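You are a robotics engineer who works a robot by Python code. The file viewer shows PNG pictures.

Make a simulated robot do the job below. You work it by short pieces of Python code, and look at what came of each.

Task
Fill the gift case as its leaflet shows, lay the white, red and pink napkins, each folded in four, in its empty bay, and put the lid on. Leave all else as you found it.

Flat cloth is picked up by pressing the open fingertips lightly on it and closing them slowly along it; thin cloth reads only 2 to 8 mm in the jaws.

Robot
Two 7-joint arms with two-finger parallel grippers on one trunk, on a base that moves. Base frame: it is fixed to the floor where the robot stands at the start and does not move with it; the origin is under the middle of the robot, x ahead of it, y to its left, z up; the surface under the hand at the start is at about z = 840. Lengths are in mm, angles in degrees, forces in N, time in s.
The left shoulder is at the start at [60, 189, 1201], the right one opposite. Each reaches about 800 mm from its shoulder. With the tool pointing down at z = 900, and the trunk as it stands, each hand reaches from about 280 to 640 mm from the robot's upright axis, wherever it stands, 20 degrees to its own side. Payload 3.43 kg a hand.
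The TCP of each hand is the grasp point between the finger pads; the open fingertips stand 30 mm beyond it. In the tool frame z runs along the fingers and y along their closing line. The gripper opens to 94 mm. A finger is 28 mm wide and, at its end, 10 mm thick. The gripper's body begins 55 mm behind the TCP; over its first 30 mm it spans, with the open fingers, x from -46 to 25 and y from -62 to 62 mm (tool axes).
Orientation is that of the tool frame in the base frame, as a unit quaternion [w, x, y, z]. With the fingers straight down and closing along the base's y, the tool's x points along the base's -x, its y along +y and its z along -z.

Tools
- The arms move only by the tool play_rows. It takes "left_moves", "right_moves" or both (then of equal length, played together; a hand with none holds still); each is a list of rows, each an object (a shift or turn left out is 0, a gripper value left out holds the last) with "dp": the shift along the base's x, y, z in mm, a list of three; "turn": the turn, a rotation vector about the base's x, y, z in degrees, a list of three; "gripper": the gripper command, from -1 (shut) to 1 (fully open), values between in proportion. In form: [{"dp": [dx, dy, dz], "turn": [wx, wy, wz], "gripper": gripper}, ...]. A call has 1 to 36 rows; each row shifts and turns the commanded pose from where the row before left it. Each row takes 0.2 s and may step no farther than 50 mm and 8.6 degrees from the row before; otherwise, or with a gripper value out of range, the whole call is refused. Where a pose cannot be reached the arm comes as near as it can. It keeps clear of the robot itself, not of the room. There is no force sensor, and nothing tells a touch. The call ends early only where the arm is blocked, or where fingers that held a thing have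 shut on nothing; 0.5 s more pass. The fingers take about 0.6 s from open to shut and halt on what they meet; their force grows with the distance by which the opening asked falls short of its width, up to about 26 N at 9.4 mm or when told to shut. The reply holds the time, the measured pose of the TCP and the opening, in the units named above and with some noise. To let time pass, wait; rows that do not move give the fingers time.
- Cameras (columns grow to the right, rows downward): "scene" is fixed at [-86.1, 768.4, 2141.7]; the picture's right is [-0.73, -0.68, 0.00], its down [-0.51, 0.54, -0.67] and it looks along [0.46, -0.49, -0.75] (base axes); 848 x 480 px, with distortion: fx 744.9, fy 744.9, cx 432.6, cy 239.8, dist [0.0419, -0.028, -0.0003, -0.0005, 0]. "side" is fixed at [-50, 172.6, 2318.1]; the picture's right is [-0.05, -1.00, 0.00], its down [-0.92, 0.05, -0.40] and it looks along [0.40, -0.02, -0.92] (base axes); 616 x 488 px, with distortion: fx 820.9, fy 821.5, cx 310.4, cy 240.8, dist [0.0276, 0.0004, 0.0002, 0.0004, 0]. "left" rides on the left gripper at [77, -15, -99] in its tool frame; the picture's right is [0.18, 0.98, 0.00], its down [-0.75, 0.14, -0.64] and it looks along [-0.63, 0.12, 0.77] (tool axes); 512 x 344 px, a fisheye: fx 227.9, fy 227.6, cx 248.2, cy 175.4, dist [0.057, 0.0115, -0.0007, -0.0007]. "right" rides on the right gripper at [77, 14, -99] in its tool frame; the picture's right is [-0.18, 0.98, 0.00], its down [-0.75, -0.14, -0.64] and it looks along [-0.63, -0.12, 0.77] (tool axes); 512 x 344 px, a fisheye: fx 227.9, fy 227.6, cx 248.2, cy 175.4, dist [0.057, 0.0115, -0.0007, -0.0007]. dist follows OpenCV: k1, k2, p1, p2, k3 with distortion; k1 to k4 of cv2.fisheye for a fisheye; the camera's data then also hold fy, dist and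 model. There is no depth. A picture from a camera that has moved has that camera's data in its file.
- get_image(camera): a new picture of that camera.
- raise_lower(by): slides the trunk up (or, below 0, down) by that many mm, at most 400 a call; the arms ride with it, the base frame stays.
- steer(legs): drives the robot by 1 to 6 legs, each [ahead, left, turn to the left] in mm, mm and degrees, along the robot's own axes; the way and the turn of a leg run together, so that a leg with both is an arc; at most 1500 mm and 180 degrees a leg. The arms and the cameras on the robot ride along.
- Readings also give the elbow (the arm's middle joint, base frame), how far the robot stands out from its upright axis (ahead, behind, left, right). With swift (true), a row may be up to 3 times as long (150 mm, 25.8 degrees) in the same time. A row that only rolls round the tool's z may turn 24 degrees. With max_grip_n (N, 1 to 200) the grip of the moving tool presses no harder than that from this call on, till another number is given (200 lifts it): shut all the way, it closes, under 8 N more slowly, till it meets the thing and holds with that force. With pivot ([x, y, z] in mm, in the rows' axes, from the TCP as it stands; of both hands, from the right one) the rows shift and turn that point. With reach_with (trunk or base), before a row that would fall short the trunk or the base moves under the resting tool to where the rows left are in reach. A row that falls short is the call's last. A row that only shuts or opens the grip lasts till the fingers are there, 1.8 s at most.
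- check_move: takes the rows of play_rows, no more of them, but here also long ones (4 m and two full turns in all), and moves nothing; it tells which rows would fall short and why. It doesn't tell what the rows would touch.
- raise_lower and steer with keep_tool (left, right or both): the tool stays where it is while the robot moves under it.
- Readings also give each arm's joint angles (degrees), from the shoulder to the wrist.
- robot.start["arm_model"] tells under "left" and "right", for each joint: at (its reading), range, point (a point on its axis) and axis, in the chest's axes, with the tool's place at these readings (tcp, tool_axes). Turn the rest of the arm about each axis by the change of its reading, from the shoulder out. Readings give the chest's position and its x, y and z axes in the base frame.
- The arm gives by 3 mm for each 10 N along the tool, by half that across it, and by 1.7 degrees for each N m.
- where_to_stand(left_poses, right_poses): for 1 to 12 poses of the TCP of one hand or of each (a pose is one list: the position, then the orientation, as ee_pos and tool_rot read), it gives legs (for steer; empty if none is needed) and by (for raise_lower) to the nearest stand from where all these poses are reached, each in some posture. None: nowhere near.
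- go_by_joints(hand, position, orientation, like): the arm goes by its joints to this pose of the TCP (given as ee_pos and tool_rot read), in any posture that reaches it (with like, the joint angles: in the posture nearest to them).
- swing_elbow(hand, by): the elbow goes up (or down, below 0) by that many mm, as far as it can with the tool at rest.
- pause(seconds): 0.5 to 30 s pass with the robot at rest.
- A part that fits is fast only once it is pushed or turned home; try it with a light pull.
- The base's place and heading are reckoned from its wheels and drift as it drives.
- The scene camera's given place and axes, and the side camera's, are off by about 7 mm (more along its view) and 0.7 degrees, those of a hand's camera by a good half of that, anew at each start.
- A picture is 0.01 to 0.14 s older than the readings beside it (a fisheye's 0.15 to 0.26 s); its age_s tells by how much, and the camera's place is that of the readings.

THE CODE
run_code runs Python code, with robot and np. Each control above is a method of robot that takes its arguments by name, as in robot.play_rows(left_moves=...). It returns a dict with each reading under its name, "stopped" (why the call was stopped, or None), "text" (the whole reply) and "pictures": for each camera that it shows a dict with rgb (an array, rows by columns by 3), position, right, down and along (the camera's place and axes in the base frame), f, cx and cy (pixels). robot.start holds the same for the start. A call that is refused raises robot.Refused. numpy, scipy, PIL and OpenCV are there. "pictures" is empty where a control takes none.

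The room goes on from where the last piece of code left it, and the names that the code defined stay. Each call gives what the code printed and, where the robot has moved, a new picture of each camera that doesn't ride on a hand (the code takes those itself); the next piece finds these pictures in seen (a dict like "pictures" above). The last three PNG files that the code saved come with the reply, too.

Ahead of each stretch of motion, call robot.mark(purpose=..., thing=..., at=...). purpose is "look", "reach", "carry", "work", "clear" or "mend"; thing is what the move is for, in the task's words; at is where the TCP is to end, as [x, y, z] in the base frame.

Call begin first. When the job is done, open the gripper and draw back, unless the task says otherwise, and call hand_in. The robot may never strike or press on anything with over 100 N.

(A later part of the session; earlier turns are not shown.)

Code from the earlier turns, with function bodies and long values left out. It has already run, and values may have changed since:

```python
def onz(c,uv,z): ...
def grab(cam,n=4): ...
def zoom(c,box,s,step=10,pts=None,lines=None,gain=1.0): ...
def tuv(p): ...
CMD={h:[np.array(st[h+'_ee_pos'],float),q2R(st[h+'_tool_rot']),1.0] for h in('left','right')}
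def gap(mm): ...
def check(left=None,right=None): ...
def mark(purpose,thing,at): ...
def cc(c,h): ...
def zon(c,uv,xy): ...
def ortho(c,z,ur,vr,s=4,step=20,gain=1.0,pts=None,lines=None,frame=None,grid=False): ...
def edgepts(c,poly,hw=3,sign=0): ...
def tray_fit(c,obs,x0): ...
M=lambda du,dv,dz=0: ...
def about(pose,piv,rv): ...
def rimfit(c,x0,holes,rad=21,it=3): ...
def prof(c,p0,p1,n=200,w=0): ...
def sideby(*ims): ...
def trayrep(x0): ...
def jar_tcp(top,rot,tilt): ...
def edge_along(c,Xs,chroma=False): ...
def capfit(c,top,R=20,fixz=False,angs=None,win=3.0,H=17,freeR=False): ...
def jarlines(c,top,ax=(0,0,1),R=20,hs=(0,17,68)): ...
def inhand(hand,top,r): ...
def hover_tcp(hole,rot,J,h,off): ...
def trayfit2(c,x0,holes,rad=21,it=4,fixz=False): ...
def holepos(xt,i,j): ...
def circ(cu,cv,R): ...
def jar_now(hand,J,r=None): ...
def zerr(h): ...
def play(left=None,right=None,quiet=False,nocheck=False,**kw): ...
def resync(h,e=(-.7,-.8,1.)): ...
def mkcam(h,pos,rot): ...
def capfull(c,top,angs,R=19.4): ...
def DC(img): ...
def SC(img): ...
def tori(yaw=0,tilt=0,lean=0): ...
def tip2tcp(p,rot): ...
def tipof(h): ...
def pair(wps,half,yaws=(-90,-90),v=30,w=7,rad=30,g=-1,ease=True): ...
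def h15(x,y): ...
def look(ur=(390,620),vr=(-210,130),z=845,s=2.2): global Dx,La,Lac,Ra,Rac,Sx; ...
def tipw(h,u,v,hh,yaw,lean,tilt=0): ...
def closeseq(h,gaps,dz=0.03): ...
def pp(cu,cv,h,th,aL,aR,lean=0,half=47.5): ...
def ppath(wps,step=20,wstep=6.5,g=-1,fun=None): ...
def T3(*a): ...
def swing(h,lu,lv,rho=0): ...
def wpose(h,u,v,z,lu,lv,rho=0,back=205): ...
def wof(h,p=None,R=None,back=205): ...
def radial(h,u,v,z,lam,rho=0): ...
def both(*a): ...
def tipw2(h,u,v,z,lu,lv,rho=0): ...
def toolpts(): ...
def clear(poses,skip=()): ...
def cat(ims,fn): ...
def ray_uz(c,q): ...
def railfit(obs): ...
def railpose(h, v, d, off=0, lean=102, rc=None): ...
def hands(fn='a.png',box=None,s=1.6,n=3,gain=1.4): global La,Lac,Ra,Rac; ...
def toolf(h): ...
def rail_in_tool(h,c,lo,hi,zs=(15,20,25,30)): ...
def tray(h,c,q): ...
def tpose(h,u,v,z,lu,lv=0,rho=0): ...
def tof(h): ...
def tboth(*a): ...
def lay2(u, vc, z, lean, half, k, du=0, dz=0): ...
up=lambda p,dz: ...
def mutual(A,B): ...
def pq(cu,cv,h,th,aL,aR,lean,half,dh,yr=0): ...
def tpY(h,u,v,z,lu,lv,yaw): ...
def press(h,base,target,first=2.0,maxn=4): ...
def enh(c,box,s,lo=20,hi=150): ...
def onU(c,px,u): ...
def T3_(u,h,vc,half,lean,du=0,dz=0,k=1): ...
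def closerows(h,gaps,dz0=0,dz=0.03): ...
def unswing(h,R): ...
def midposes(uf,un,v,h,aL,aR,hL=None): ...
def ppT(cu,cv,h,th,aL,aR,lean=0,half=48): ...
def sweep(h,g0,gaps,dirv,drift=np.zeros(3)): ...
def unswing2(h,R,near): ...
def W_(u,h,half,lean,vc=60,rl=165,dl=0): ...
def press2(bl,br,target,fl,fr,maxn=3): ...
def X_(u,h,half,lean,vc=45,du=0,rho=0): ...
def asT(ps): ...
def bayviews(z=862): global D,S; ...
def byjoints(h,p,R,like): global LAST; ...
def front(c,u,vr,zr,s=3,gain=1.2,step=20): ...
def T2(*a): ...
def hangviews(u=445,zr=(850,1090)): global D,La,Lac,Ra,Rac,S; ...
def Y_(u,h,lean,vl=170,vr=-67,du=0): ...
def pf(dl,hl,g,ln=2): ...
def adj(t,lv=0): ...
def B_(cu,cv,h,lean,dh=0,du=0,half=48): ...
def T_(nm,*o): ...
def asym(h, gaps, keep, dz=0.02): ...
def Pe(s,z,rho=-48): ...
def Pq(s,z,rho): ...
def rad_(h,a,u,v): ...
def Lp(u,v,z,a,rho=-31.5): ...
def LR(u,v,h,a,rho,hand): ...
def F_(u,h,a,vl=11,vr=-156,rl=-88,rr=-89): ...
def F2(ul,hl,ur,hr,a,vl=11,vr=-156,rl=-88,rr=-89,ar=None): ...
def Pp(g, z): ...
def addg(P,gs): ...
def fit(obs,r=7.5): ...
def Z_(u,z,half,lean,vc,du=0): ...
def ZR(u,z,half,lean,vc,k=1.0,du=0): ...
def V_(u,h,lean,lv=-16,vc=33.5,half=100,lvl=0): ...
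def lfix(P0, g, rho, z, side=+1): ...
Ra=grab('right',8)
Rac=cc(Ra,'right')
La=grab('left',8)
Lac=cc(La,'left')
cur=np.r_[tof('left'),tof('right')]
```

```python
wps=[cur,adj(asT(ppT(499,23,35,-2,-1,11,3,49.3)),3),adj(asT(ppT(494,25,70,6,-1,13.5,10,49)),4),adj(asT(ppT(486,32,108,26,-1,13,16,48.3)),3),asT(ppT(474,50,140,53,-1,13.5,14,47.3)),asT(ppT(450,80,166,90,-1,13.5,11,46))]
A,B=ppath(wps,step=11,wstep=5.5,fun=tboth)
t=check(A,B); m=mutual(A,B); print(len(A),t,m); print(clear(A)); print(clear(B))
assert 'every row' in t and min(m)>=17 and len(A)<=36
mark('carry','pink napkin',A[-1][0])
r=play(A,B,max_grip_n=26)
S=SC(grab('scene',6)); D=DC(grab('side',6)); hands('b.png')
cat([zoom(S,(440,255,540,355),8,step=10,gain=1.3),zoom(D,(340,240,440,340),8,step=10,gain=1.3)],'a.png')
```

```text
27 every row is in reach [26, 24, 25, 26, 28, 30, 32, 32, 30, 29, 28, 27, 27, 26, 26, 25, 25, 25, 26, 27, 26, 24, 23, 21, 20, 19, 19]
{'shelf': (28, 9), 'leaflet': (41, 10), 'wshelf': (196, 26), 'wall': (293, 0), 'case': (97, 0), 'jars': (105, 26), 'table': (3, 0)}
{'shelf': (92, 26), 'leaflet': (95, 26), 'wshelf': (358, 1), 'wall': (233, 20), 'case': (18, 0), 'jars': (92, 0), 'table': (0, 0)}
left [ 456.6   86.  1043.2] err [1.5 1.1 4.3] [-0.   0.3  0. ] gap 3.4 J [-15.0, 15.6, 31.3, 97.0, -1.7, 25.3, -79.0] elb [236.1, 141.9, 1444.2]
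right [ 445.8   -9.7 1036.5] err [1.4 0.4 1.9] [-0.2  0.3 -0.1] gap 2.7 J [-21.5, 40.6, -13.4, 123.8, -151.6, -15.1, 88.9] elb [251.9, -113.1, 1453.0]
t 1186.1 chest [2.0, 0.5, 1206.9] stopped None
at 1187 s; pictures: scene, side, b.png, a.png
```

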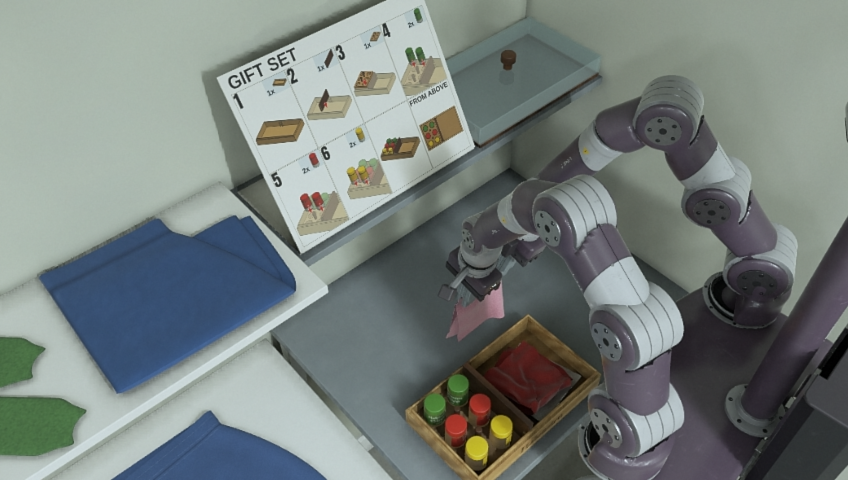

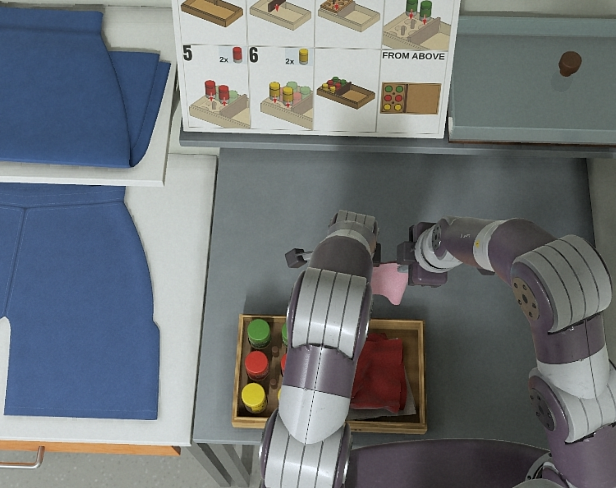

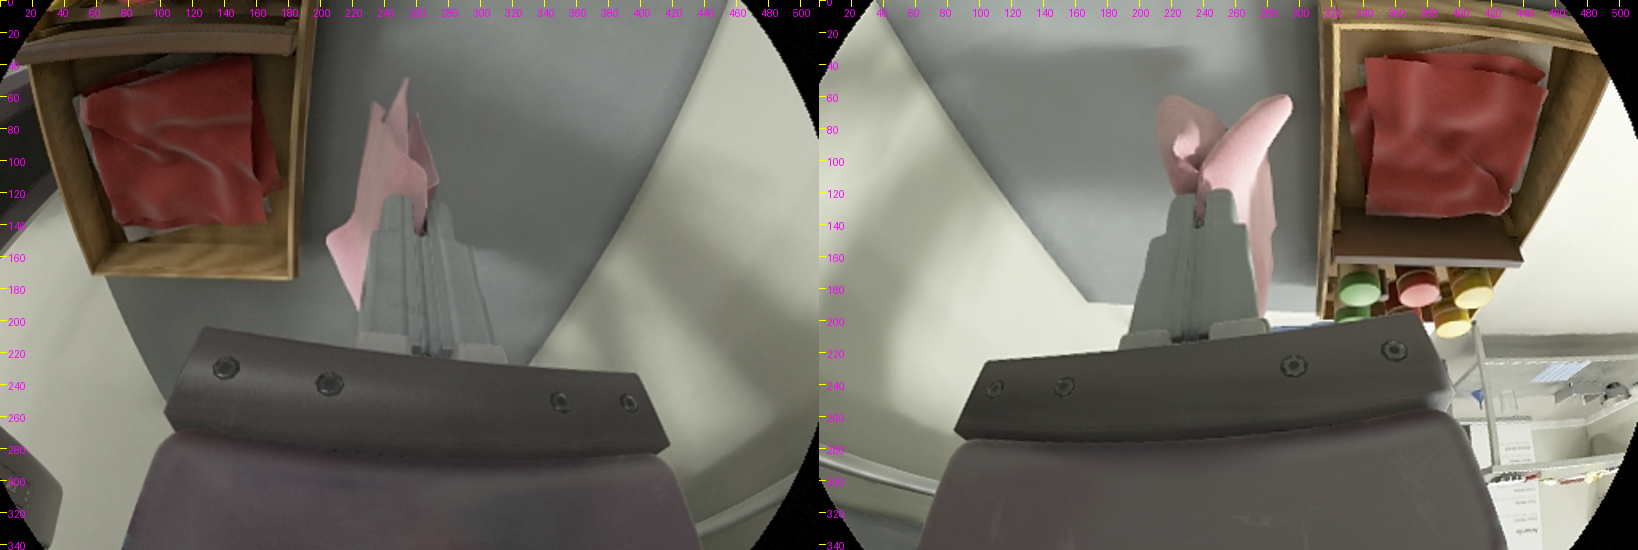

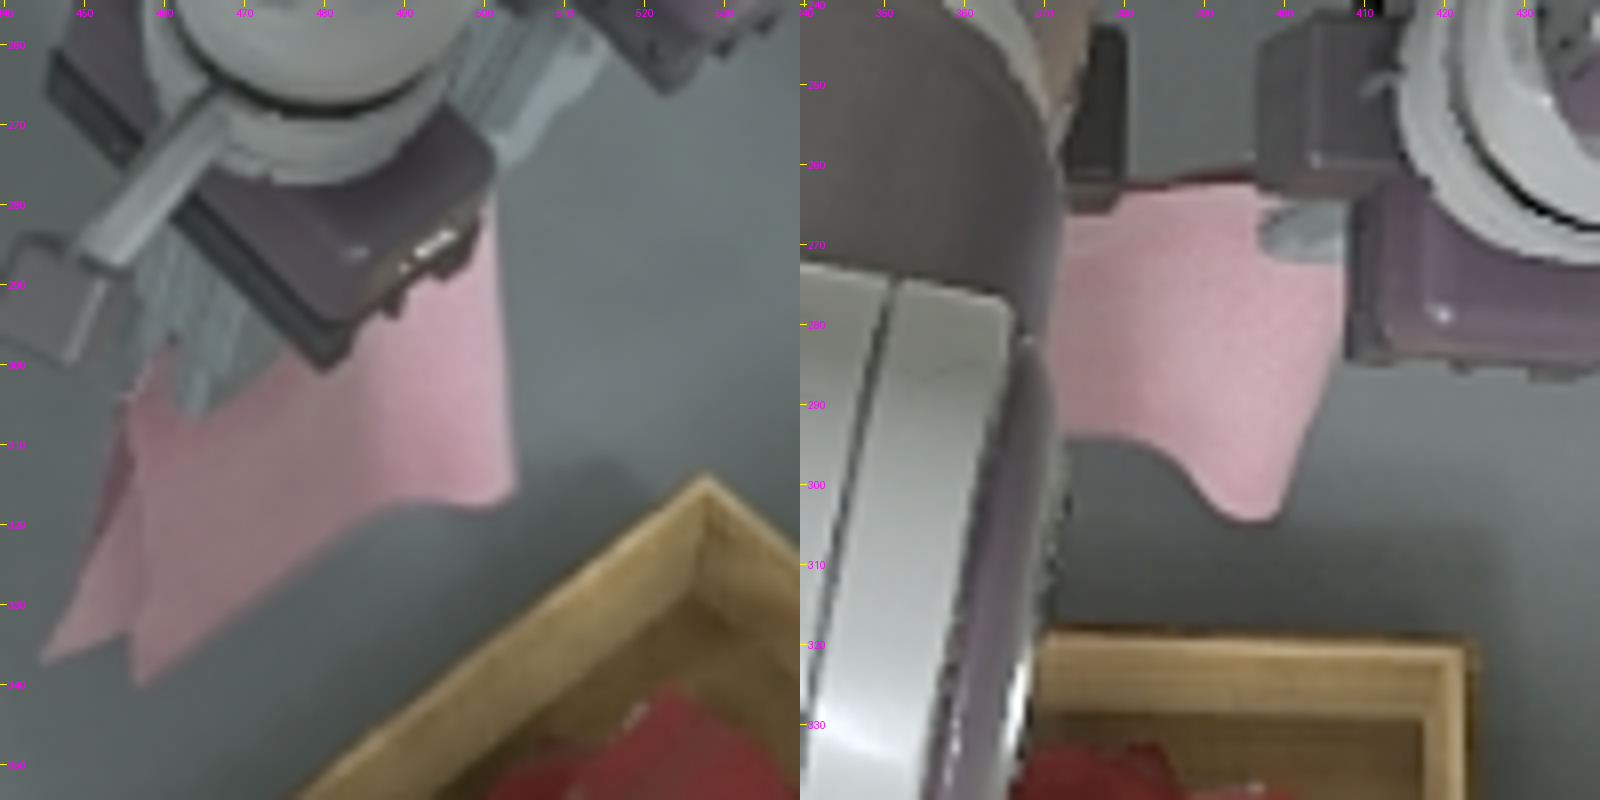

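```python
T_('front outer',(S,(457,340)),(Lac,(232,63)))
T_('front inner',(S,(444.5,337)),(Lac,(254,48)))
T_('front fold end',(S,(501,317.5)),(D,(396,304)),(Rac,(293,62)))
print('back corner on z900',tuv(onz(Lac,(260,71),900)).round(0),'back fold end',tuv(onz(Rac,(216,60),900)).round(0))
cur=np.r_[tof('left'),tof('right')]; print(cur.round(1))
def bay(cv,half=46):
    return [cur,B_(426,cv,142,11,0,0,half),B_(385,cv,128,11,0,0,half),B_(342,cv,112,10,0,0,half),B_(308,cv,88,8,0,0,half),B_(284,cv,64,6,0,0,half),B_(268,cv,46,6,0,0,half),B_(259,cv,37,4,0,0,half)]
A,B=ppath(bay(78),step=12,wstep=5,fun=tboth)
print(len(A),check(A,B),mutual(A,B))
cat([ortho(c,862,(195,425),(-20,200),s=4,gain=1.2) for c in (Lac,Rac)],'c.png')
```

```text
front outer [449.2 148.  894.4] [1.6 1.6]
front inner [465.9 167.9 905.8] [0.8 0.8]
front fold end [424.6  43.6 898.7] [3.8 2.4 4.6]
back corner on z900 [478. 143. 900.] back fold end [496.  32. 900.]
[ 451.   126.  1009.5   11.    -1.    -0.1  449.    38.  1006.    10.8   13.6    1.3]
23 every row is in reach [19, 19, 19, 19, 19, 19, 19, 19, 19, 19, 19, 19, 19, 19, 19, 19, 19, 19, 19, 19, 19, 19, 19]
at 1187 s; pictures: scene, side, c.png
```

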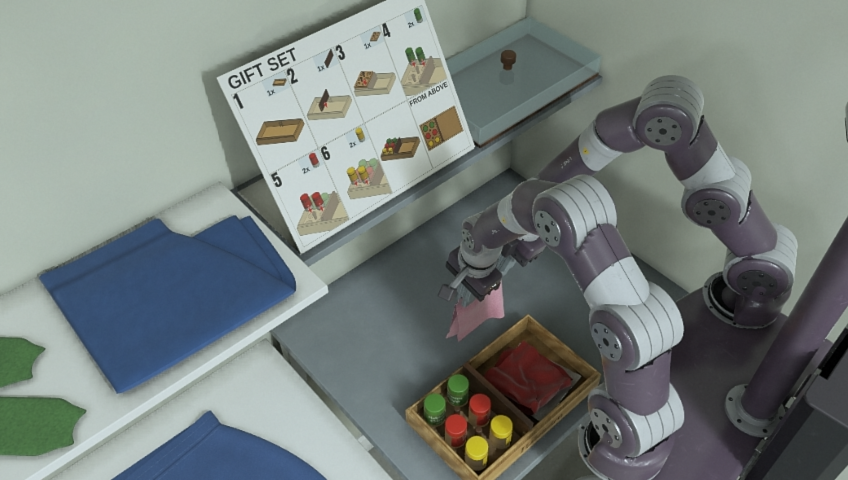

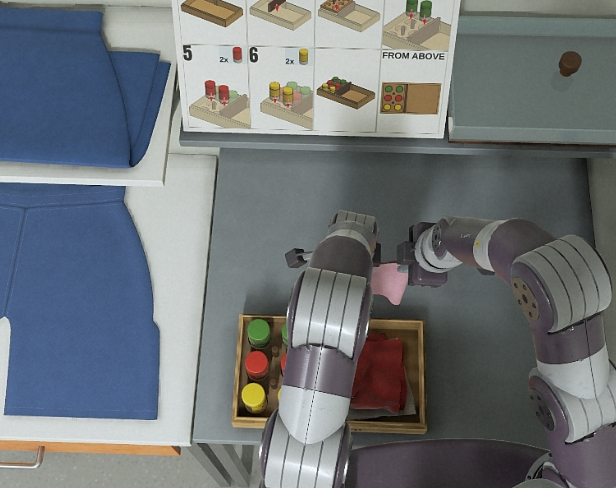

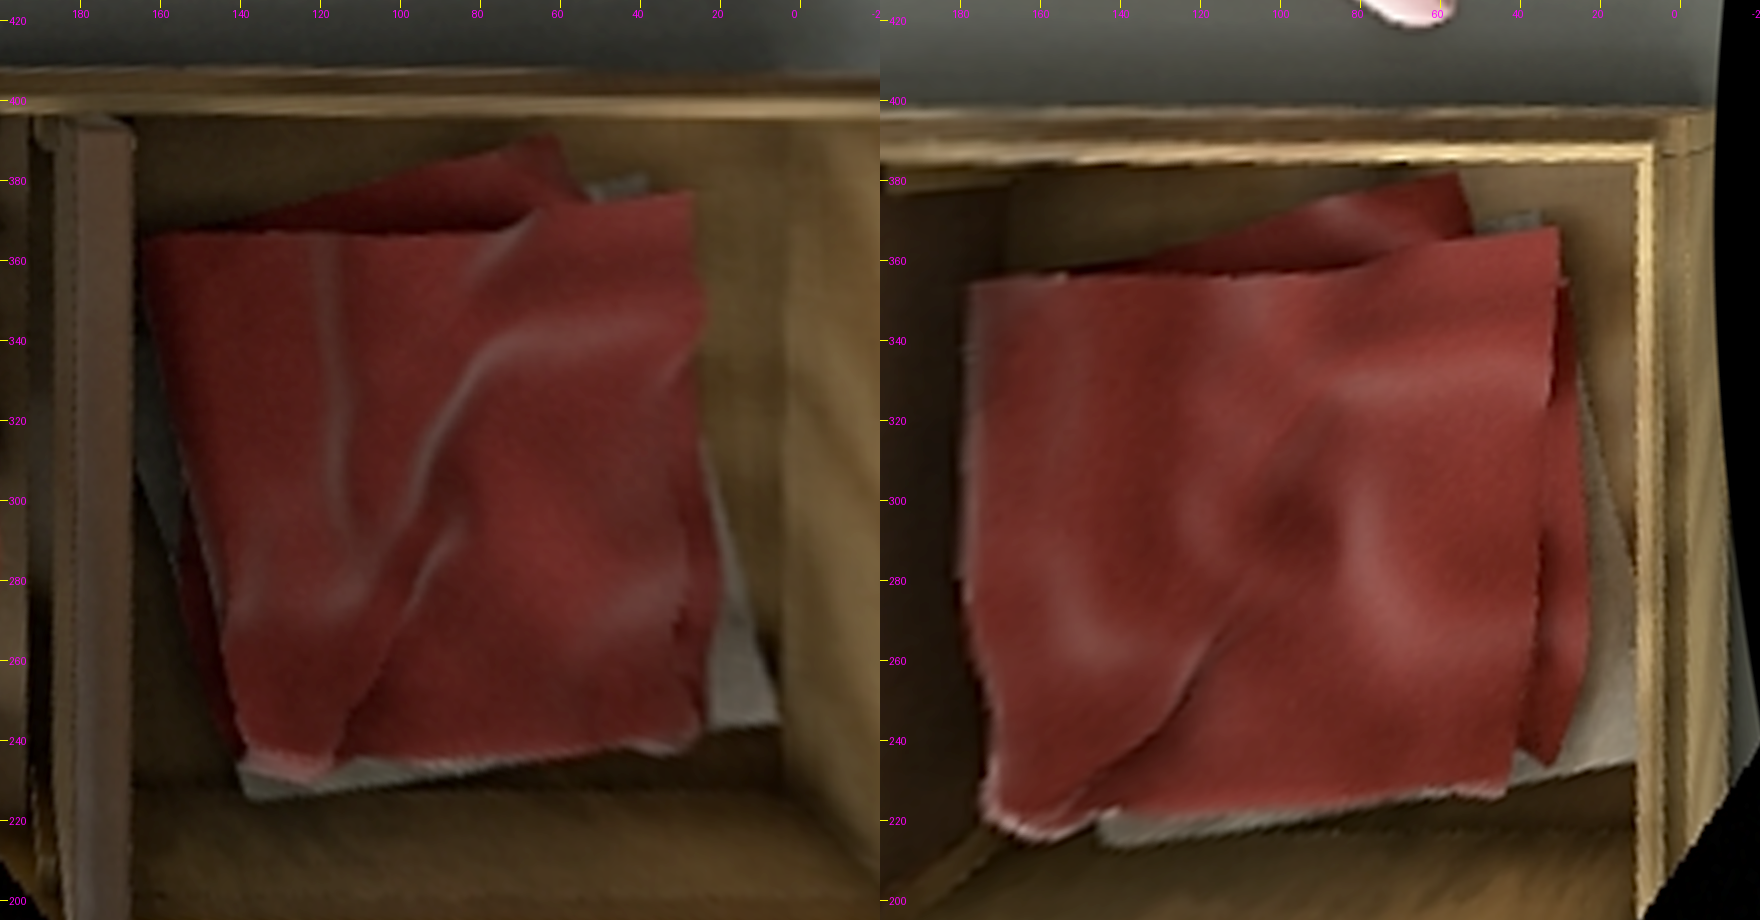

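```python
w=bay(78)
A,B=ppath(w[:4]+[B_(318,78,96,9,0,0,46)],step=12,wstep=5,fun=tboth)
t=check(A,B); m=mutual(A,B); print(len(A),t,min(m),clear(A),clear(B)); assert 'every row' in t and min(m)>=17
mark('carry','pink napkin',tboth(*w[-1])[0][0])
r=play(A,B,max_grip_n=26)
hands('b.png')
S=SC(grab('scene',6)); D=DC(grab('side',6))
cat([zoom(S,(460,295,610,425),6,step=10,gain=1.3),zoom(D,(320,305,450,435),6,step=10,gain=1.3)],'a.png')
```

```text
16 every row is in reach 19 {'shelf': (92, 0), 'leaflet': (94, 0), 'wshelf': (198, 0), 'wall': (419, 3), 'case': (43, 15), 'jars': (45, 15), 'table': (96, 15)} {'shelf': (94, 0), 'leaflet': (98, 0), 'wshelf': (361, 0), 'wall': (250, 2), 'case': (36, 15), 'jars': (130, 15), 'table': (89, 15)}
left [325.6  96.1 973.3] err [1.1 1.1 4.2] [ 0.1  0.2 -0.1] gap 3.4 J [-20.5, 0.8, 53.2, 112.2, -16.9, 5.2, -58.3] elb [202.2, 135.9, 1430.8]
right [314.7   0.2 966.1] err [0.9 0.2 1.3] [-0.  -0.  -0.1] gap 2.7 J [-33.4, 7.3, 49.8, 111.1, -54.2, -6.2, 2.5] elb [204.0, -94.0, 1420.9]
t 1191.0 chest [1.1, 0.4, 1206.3] stopped None
at 1191 s; pictures: scene, side, b.png, a.png
```

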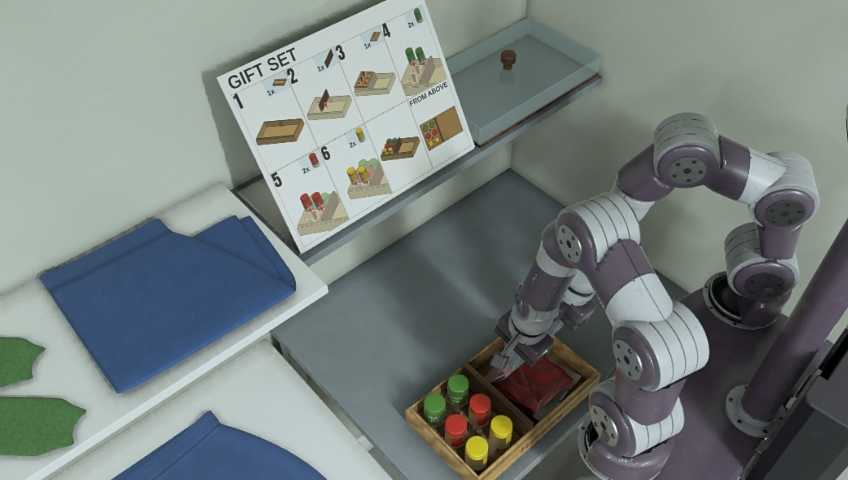

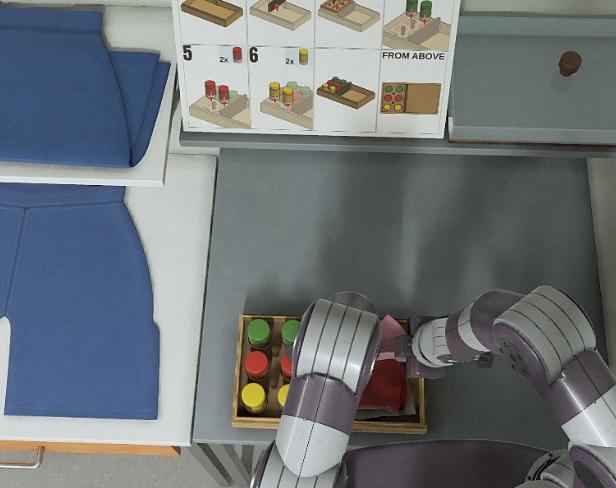

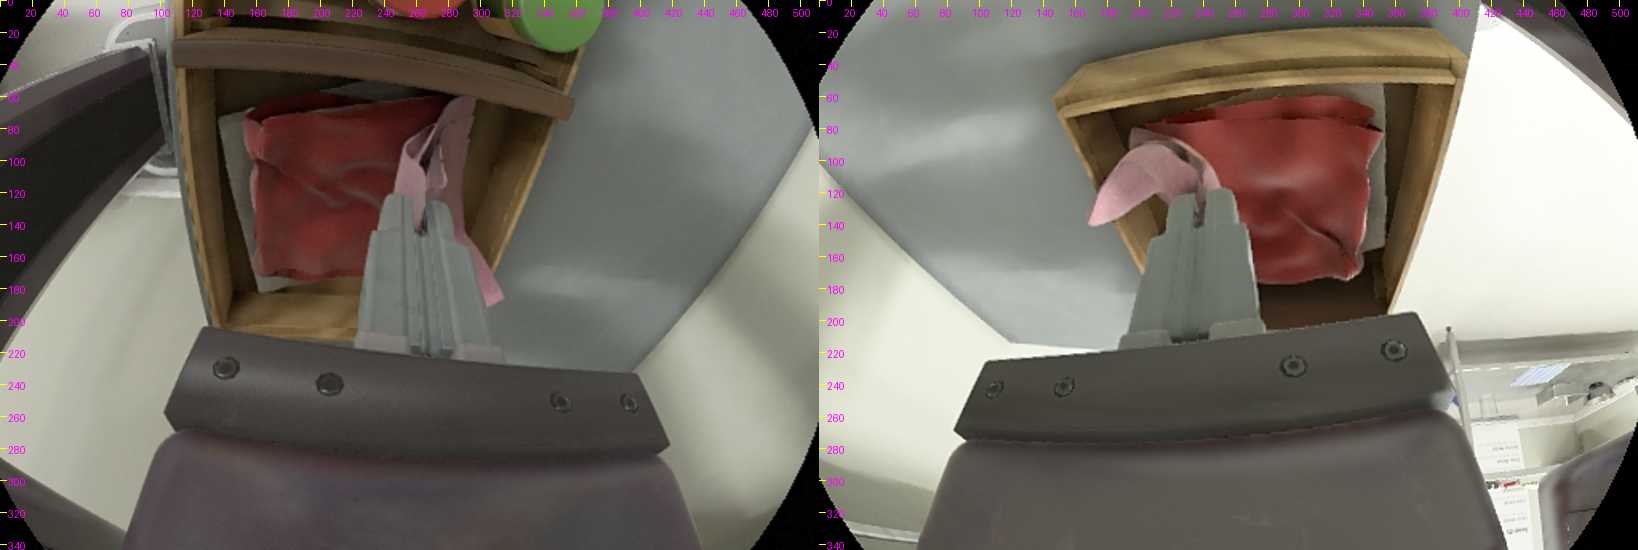

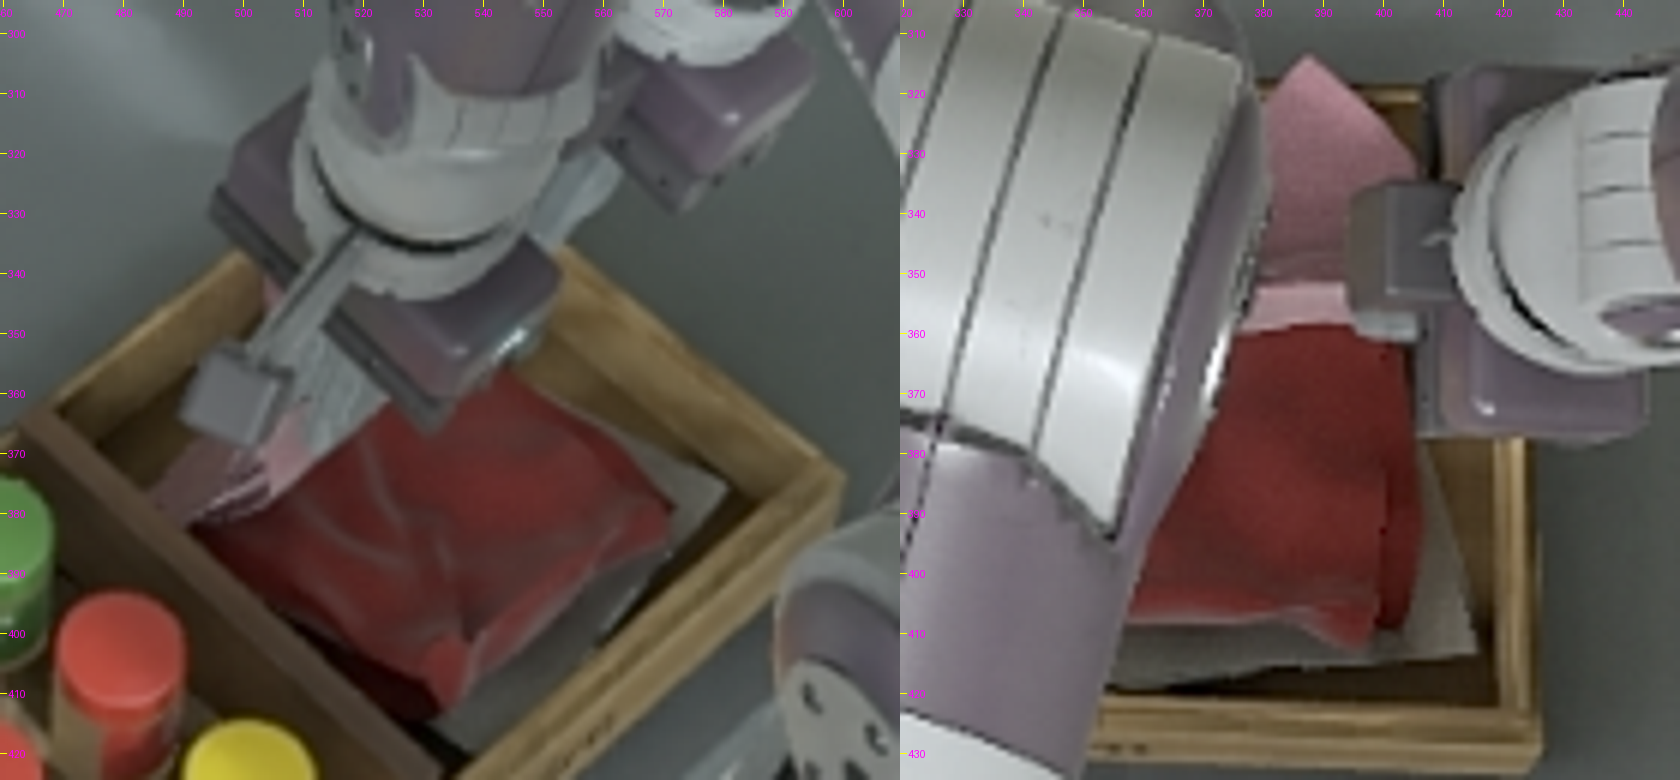

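```python
cur=np.r_[tof('left'),tof('right')]
A,B=ppath([cur,B_(298,78,80,8,0,0,46),B_(280,78,61,6,0,0,46),B_(266,78,45,5,0,0,46),B_(260,78,37,4,0,0,46)],step=10,wstep=5,fun=tboth)
t=check(A,B); m=mutual(A,B); print(len(A),t,min(m),clear(A),clear(B)); assert 'every row' in t and min(m)>=17
r=play(A,B,max_grip_n=26)
hands('b.png')
cat([ortho(c,868,(195,425),(-20,200),s=4,gain=1.3) for c in (Lac,Rac)],'c.png')
```

```text
11 every row is in reach 19 {'shelf': (226, 0), 'leaflet': (228, 0), 'wshelf': (276, 0), 'wall': (419, 0), 'case': (0, 8), 'jars': (39, 8), 'table': (39, 10)} {'shelf': (228, 0), 'leaflet': (232, 0), 'wshelf': (402, 0), 'wall': (250, 0), 'case': (0, 6), 'jars': (128, 3), 'table': (32, 10)}
left [271.5 100.2 914.5] err [2.2 0.1 4.1] [-0.2 -0.  -0.3] gap 3.4 J [-22.9, -1.2, 71.4, 105.3, -19.9, 0.3, -52.7] elb [205.1, 127.0, 1387.0]
right [259.5   5.6 907.8] err [1.  0.5 1.7] [-0.1 -0.2 -0.1] gap 2.7 J [-39.4, 3.2, 71.8, 99.3, -44.4, -9.5, -0.9] elb [192.1, -80.0, 1373.0]
t 1194.2 chest [0.8, 0.4, 1206.3] stopped None
at 1194 s; pictures: scene, side, b.png, c.png
```

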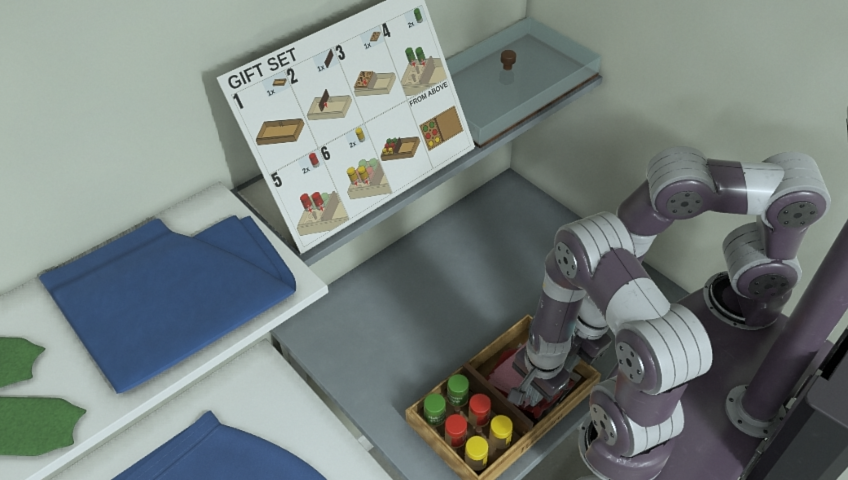

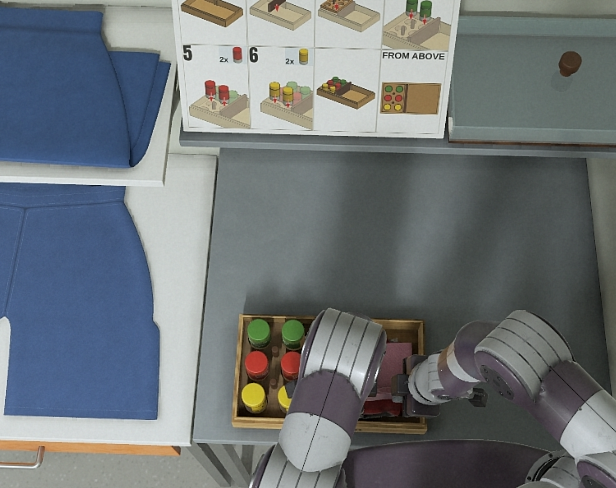

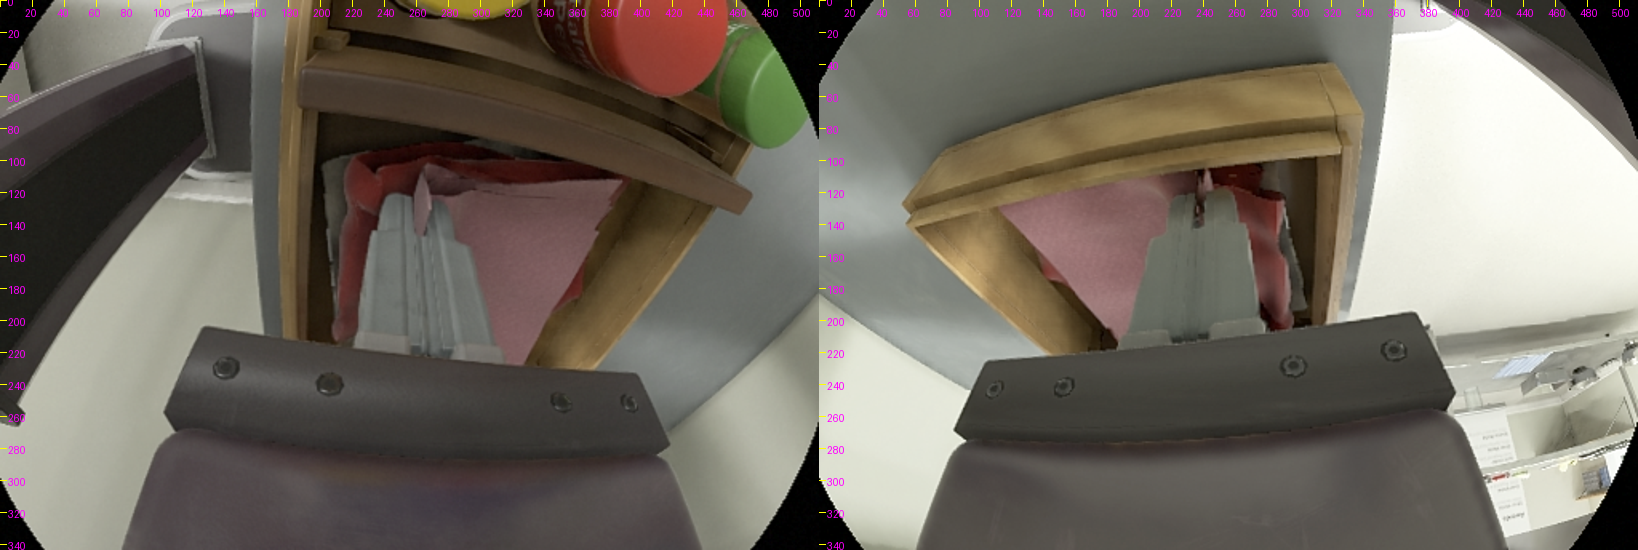

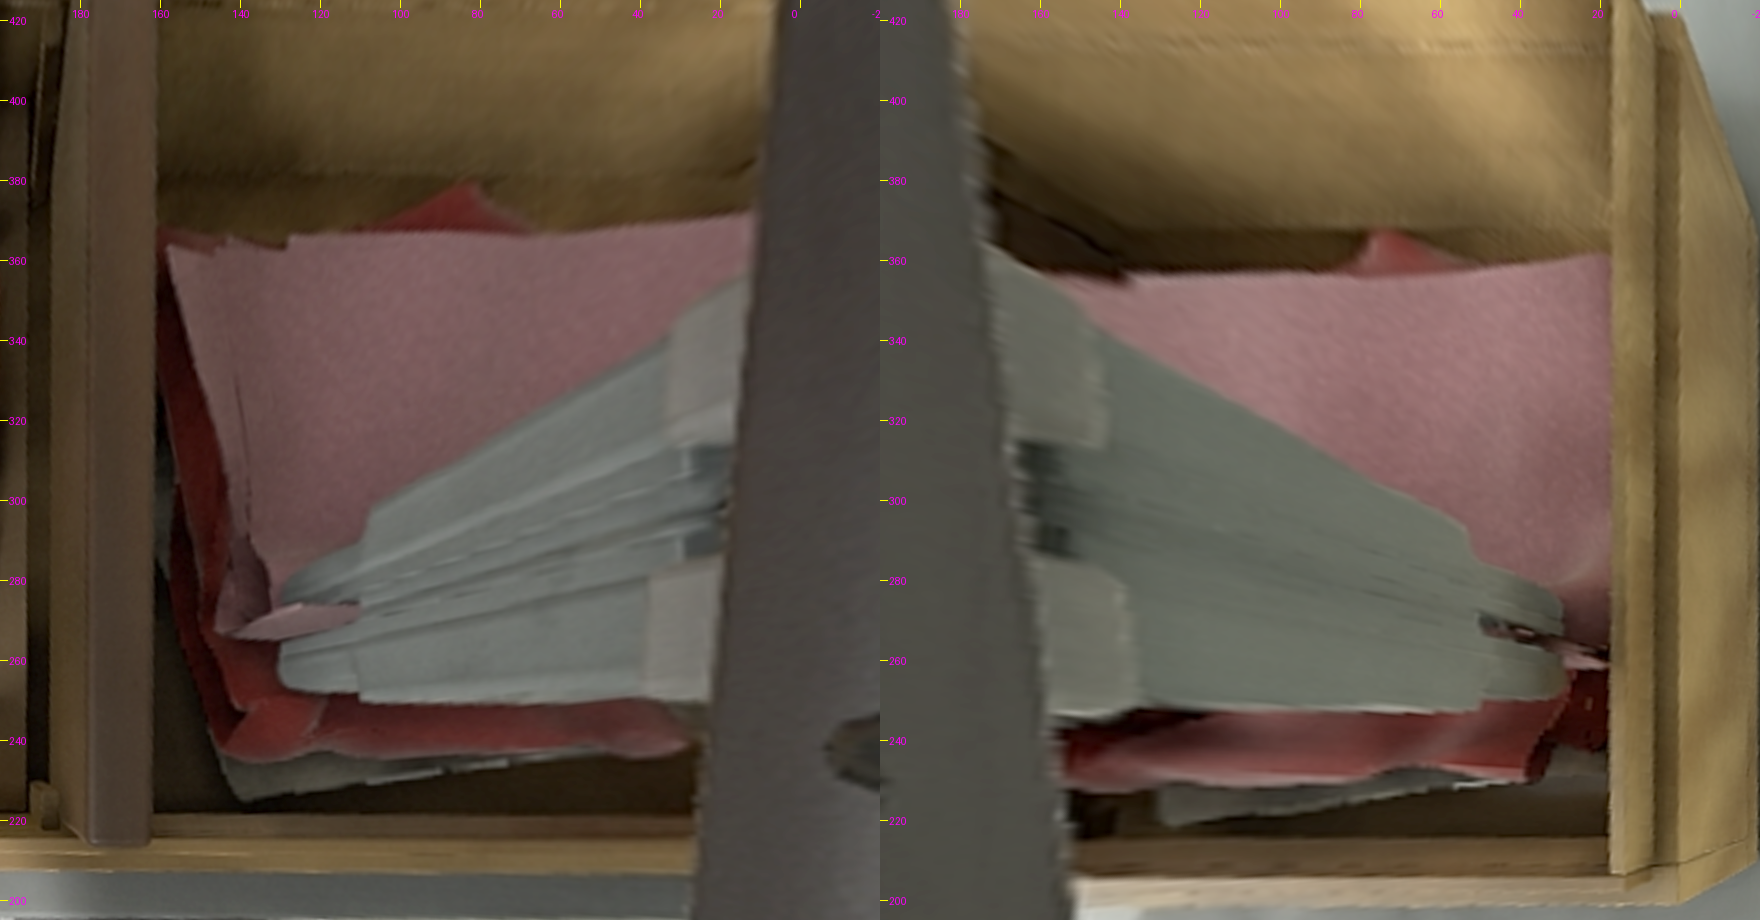

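```python
cur=np.r_[tof('left'),tof('right')]
A=[(CMD['left'][0],CMD['left'][1],gap(20))]*2; B=[(CMD['right'][0],CMD['right'][1],gap(20))]*2
A1,B1=ppath([cur,B_(255,78,46,4,0,0,46),B_(247,78,54,3,0,0,46),B_(241,78,63,3,0,0,46.5),B_(246,80,85,3,0,0,50),B_(265,84,115,3,0,0,66),B_(290,88,140,4,0,0,90)],step=10,wstep=5,fun=tboth)
A+=[(p,R,gap(20)) for p,R,_ in A1]; B+=[(p,R,gap(20)) for p,R,_ in B1]
t=check(A,B); m=mutual(A,B); print(len(A),t,min(m),clear(A),clear(B)); assert 'every row' in t and min(m)>=17
mark('clear','pink napkin',A[-1][0])
r=play(A,B,max_grip_n=200)
bayviews(870)
```

```text
19 every row is in reach 19 {'shelf': (226, 18), 'leaflet': (227, 18), 'wshelf': (227, 18), 'wall': (419, 0), 'case': (0, 0), 'jars': (36, 9), 'table': (39, 1)} {'shelf': (228, 18), 'leaflet': (234, 18), 'wshelf': (418, 14), 'wall': (216, 18), 'case': (0, 0), 'jars': (128, 0), 'table': (32, 0)}
left [ 305.9  151.7 1017.4] err [1.7 0.6 4. ] [-0.1  0.2 -0.2] gap 20.3 J [-7.9, -18.7, 62.4, 110.2, 2.3, 22.2, -89.8] elb [143.2, 177.0, 1450.0]
right [ 286.2  -31.3 1011. ] err [0.9 0.2 1.9] [-0.1 -0.3  0.1] gap 19.7 J [-28.3, 15.6, 18.9, 137.3, -72.0, -9.3, 15.7] elb [202.1, -112.1, 1473.0]
t 1204.0 chest [0.9, 0.3, 1208.8] stopped None
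at 1204 s; pictures: scene, side, a.png, b.png, c.png
```

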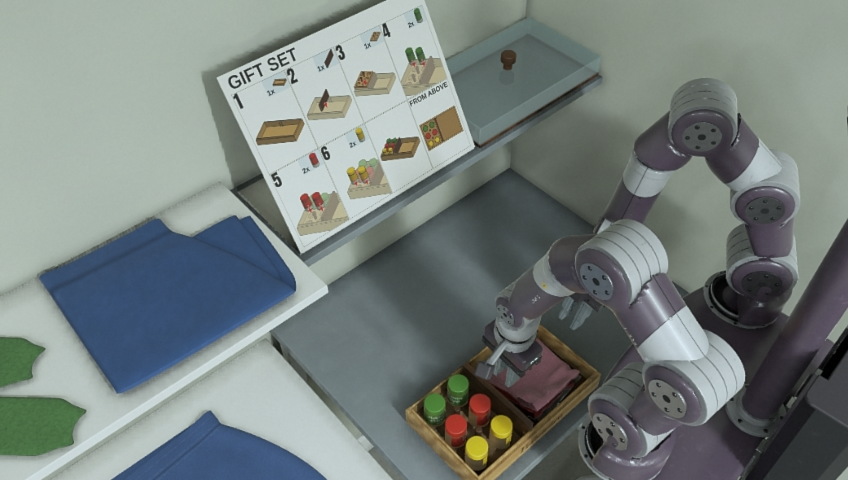

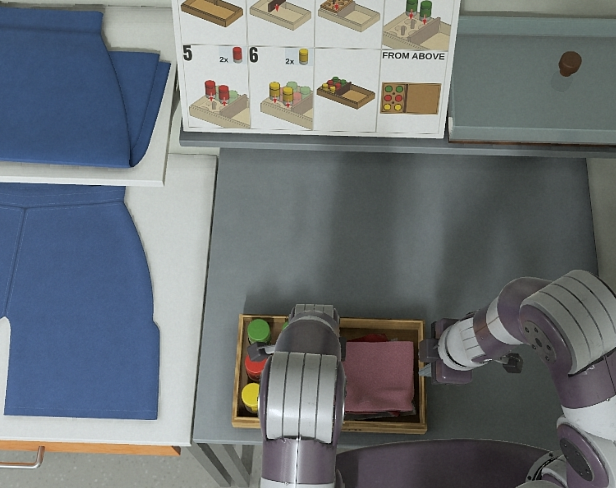

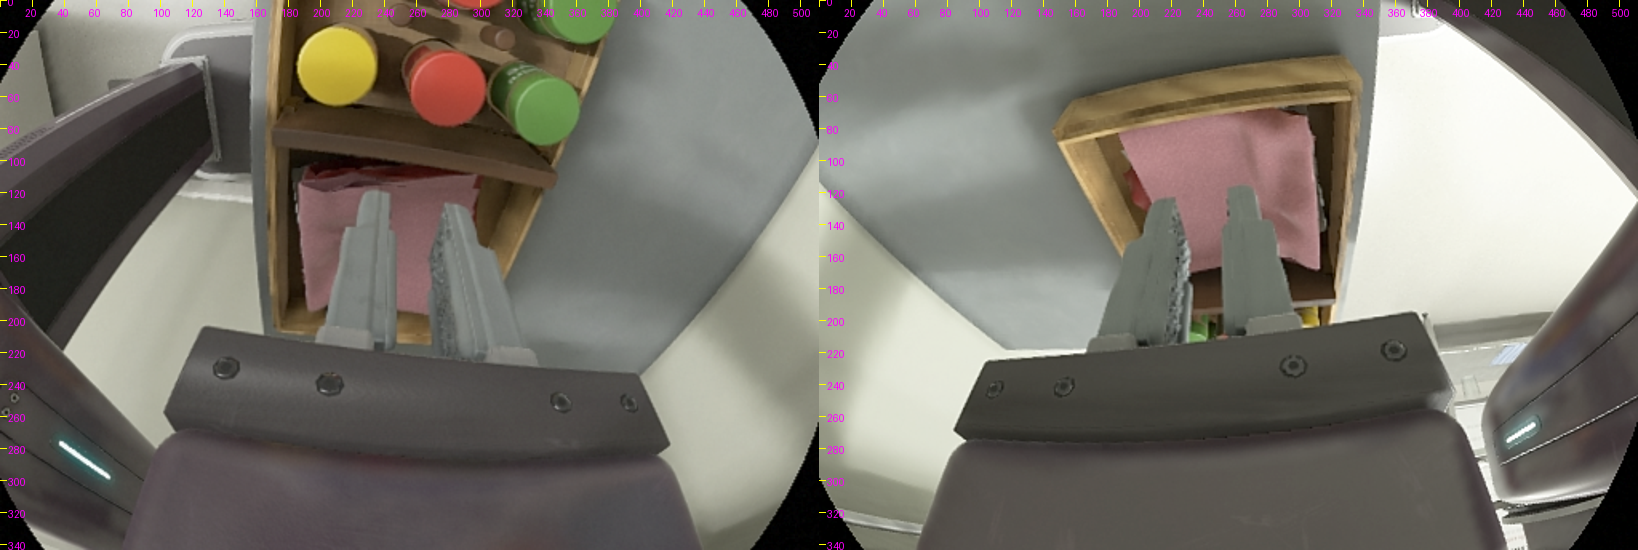

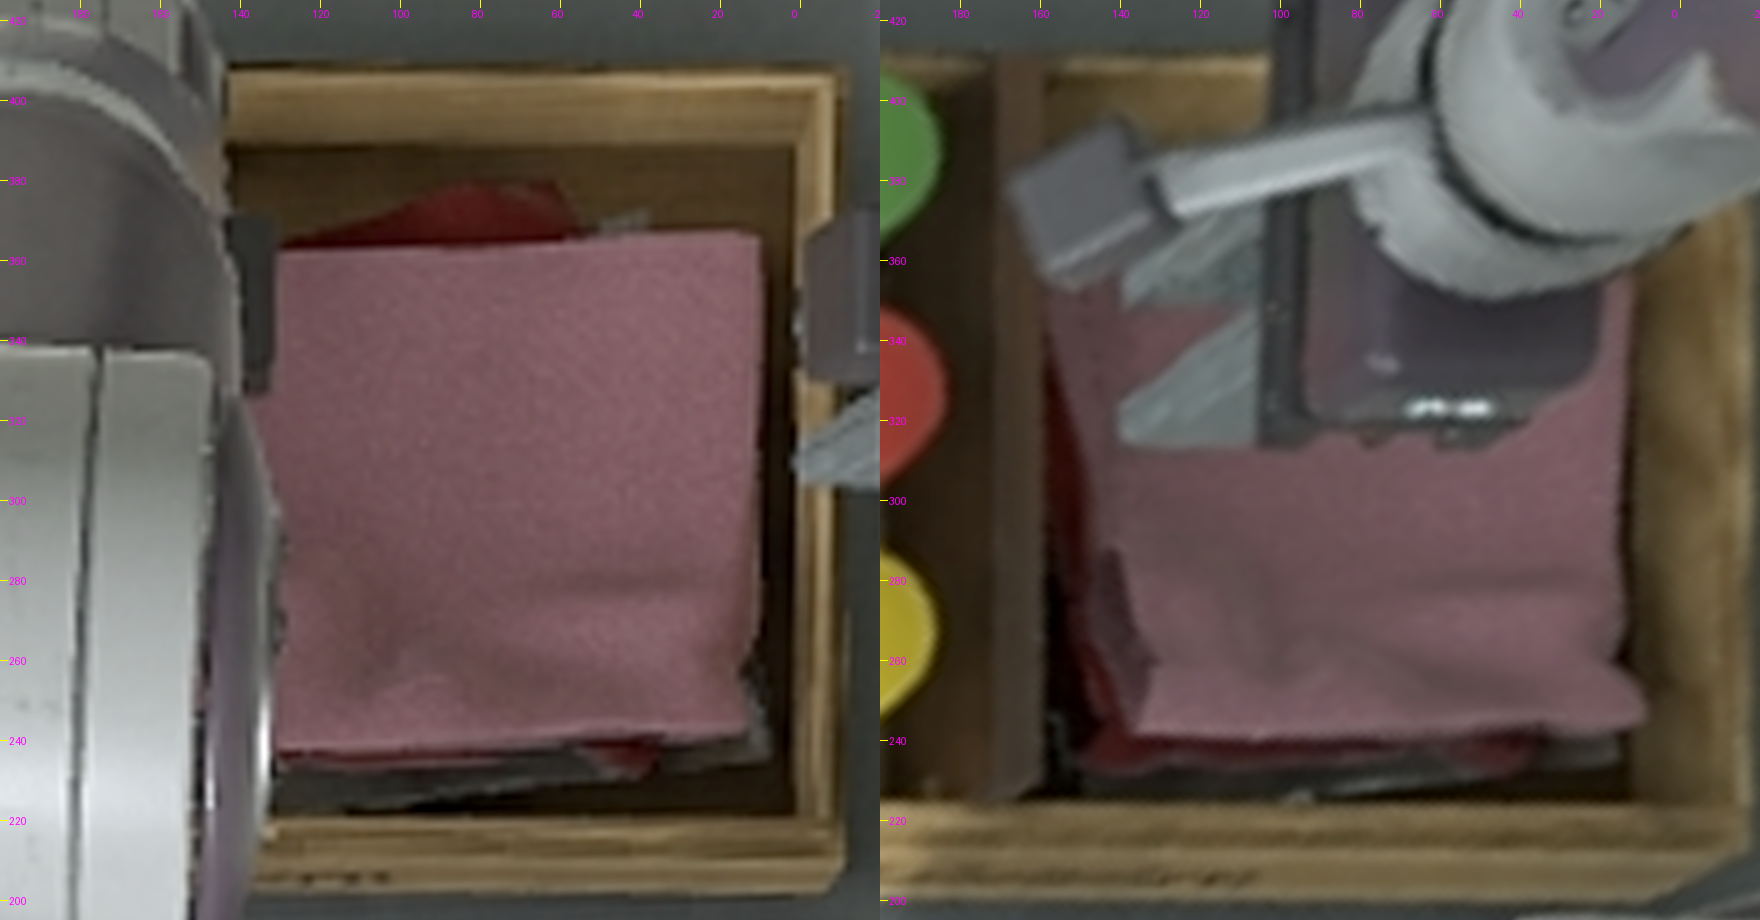

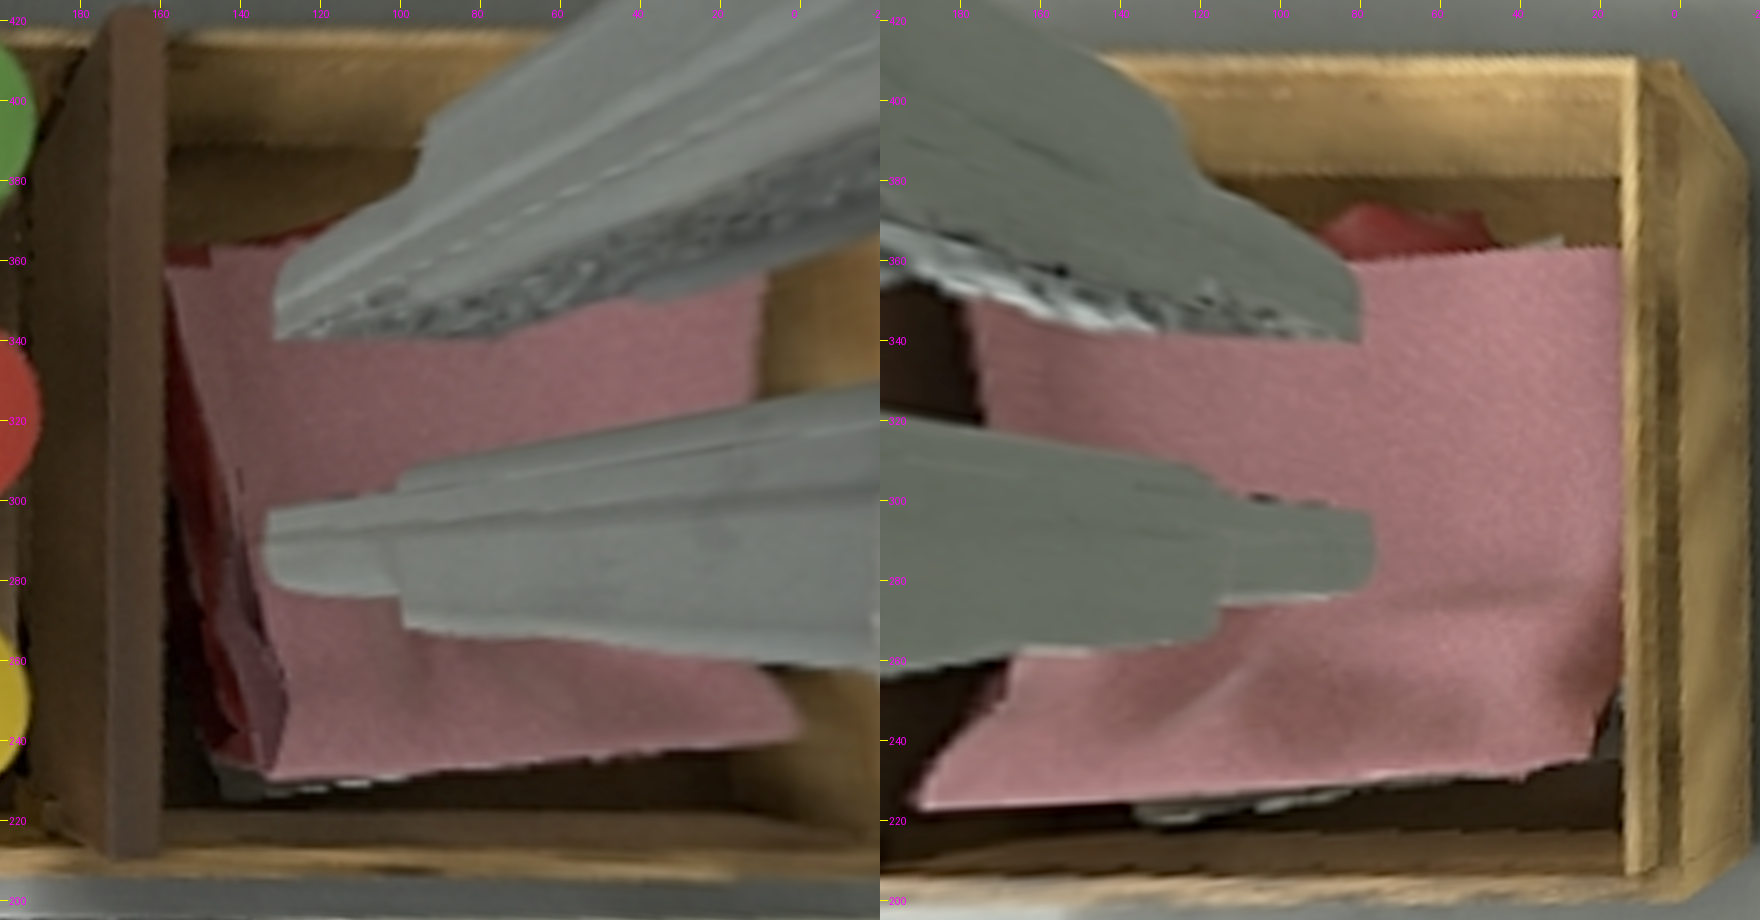

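```python
La=grab('left',8); Ra=grab('right',8); Lac=cc(La,'left'); Rac=cc(Ra,'right'); S=SC(grab('scene',8)); D=DC(grab('side',8))
cat([zoom(Lac,(170,85,320,215),5.5,step=10,gain=1.6),zoom(Rac,(180,55,330,185),5.5,step=10,gain=1.5)],'a.png')
cat([zoom(S,(480,330,605,430),7,step=10,gain=1.4)],'b.png')
cat([zoom(S,(435,5,615,160),5,step=10,gain=1.2),zoom(D,(435,5,616,160),5,step=10,gain=1.2)],'c.png')
```

```text
at 1204 s; pictures: a.png, b.png, c.png
```

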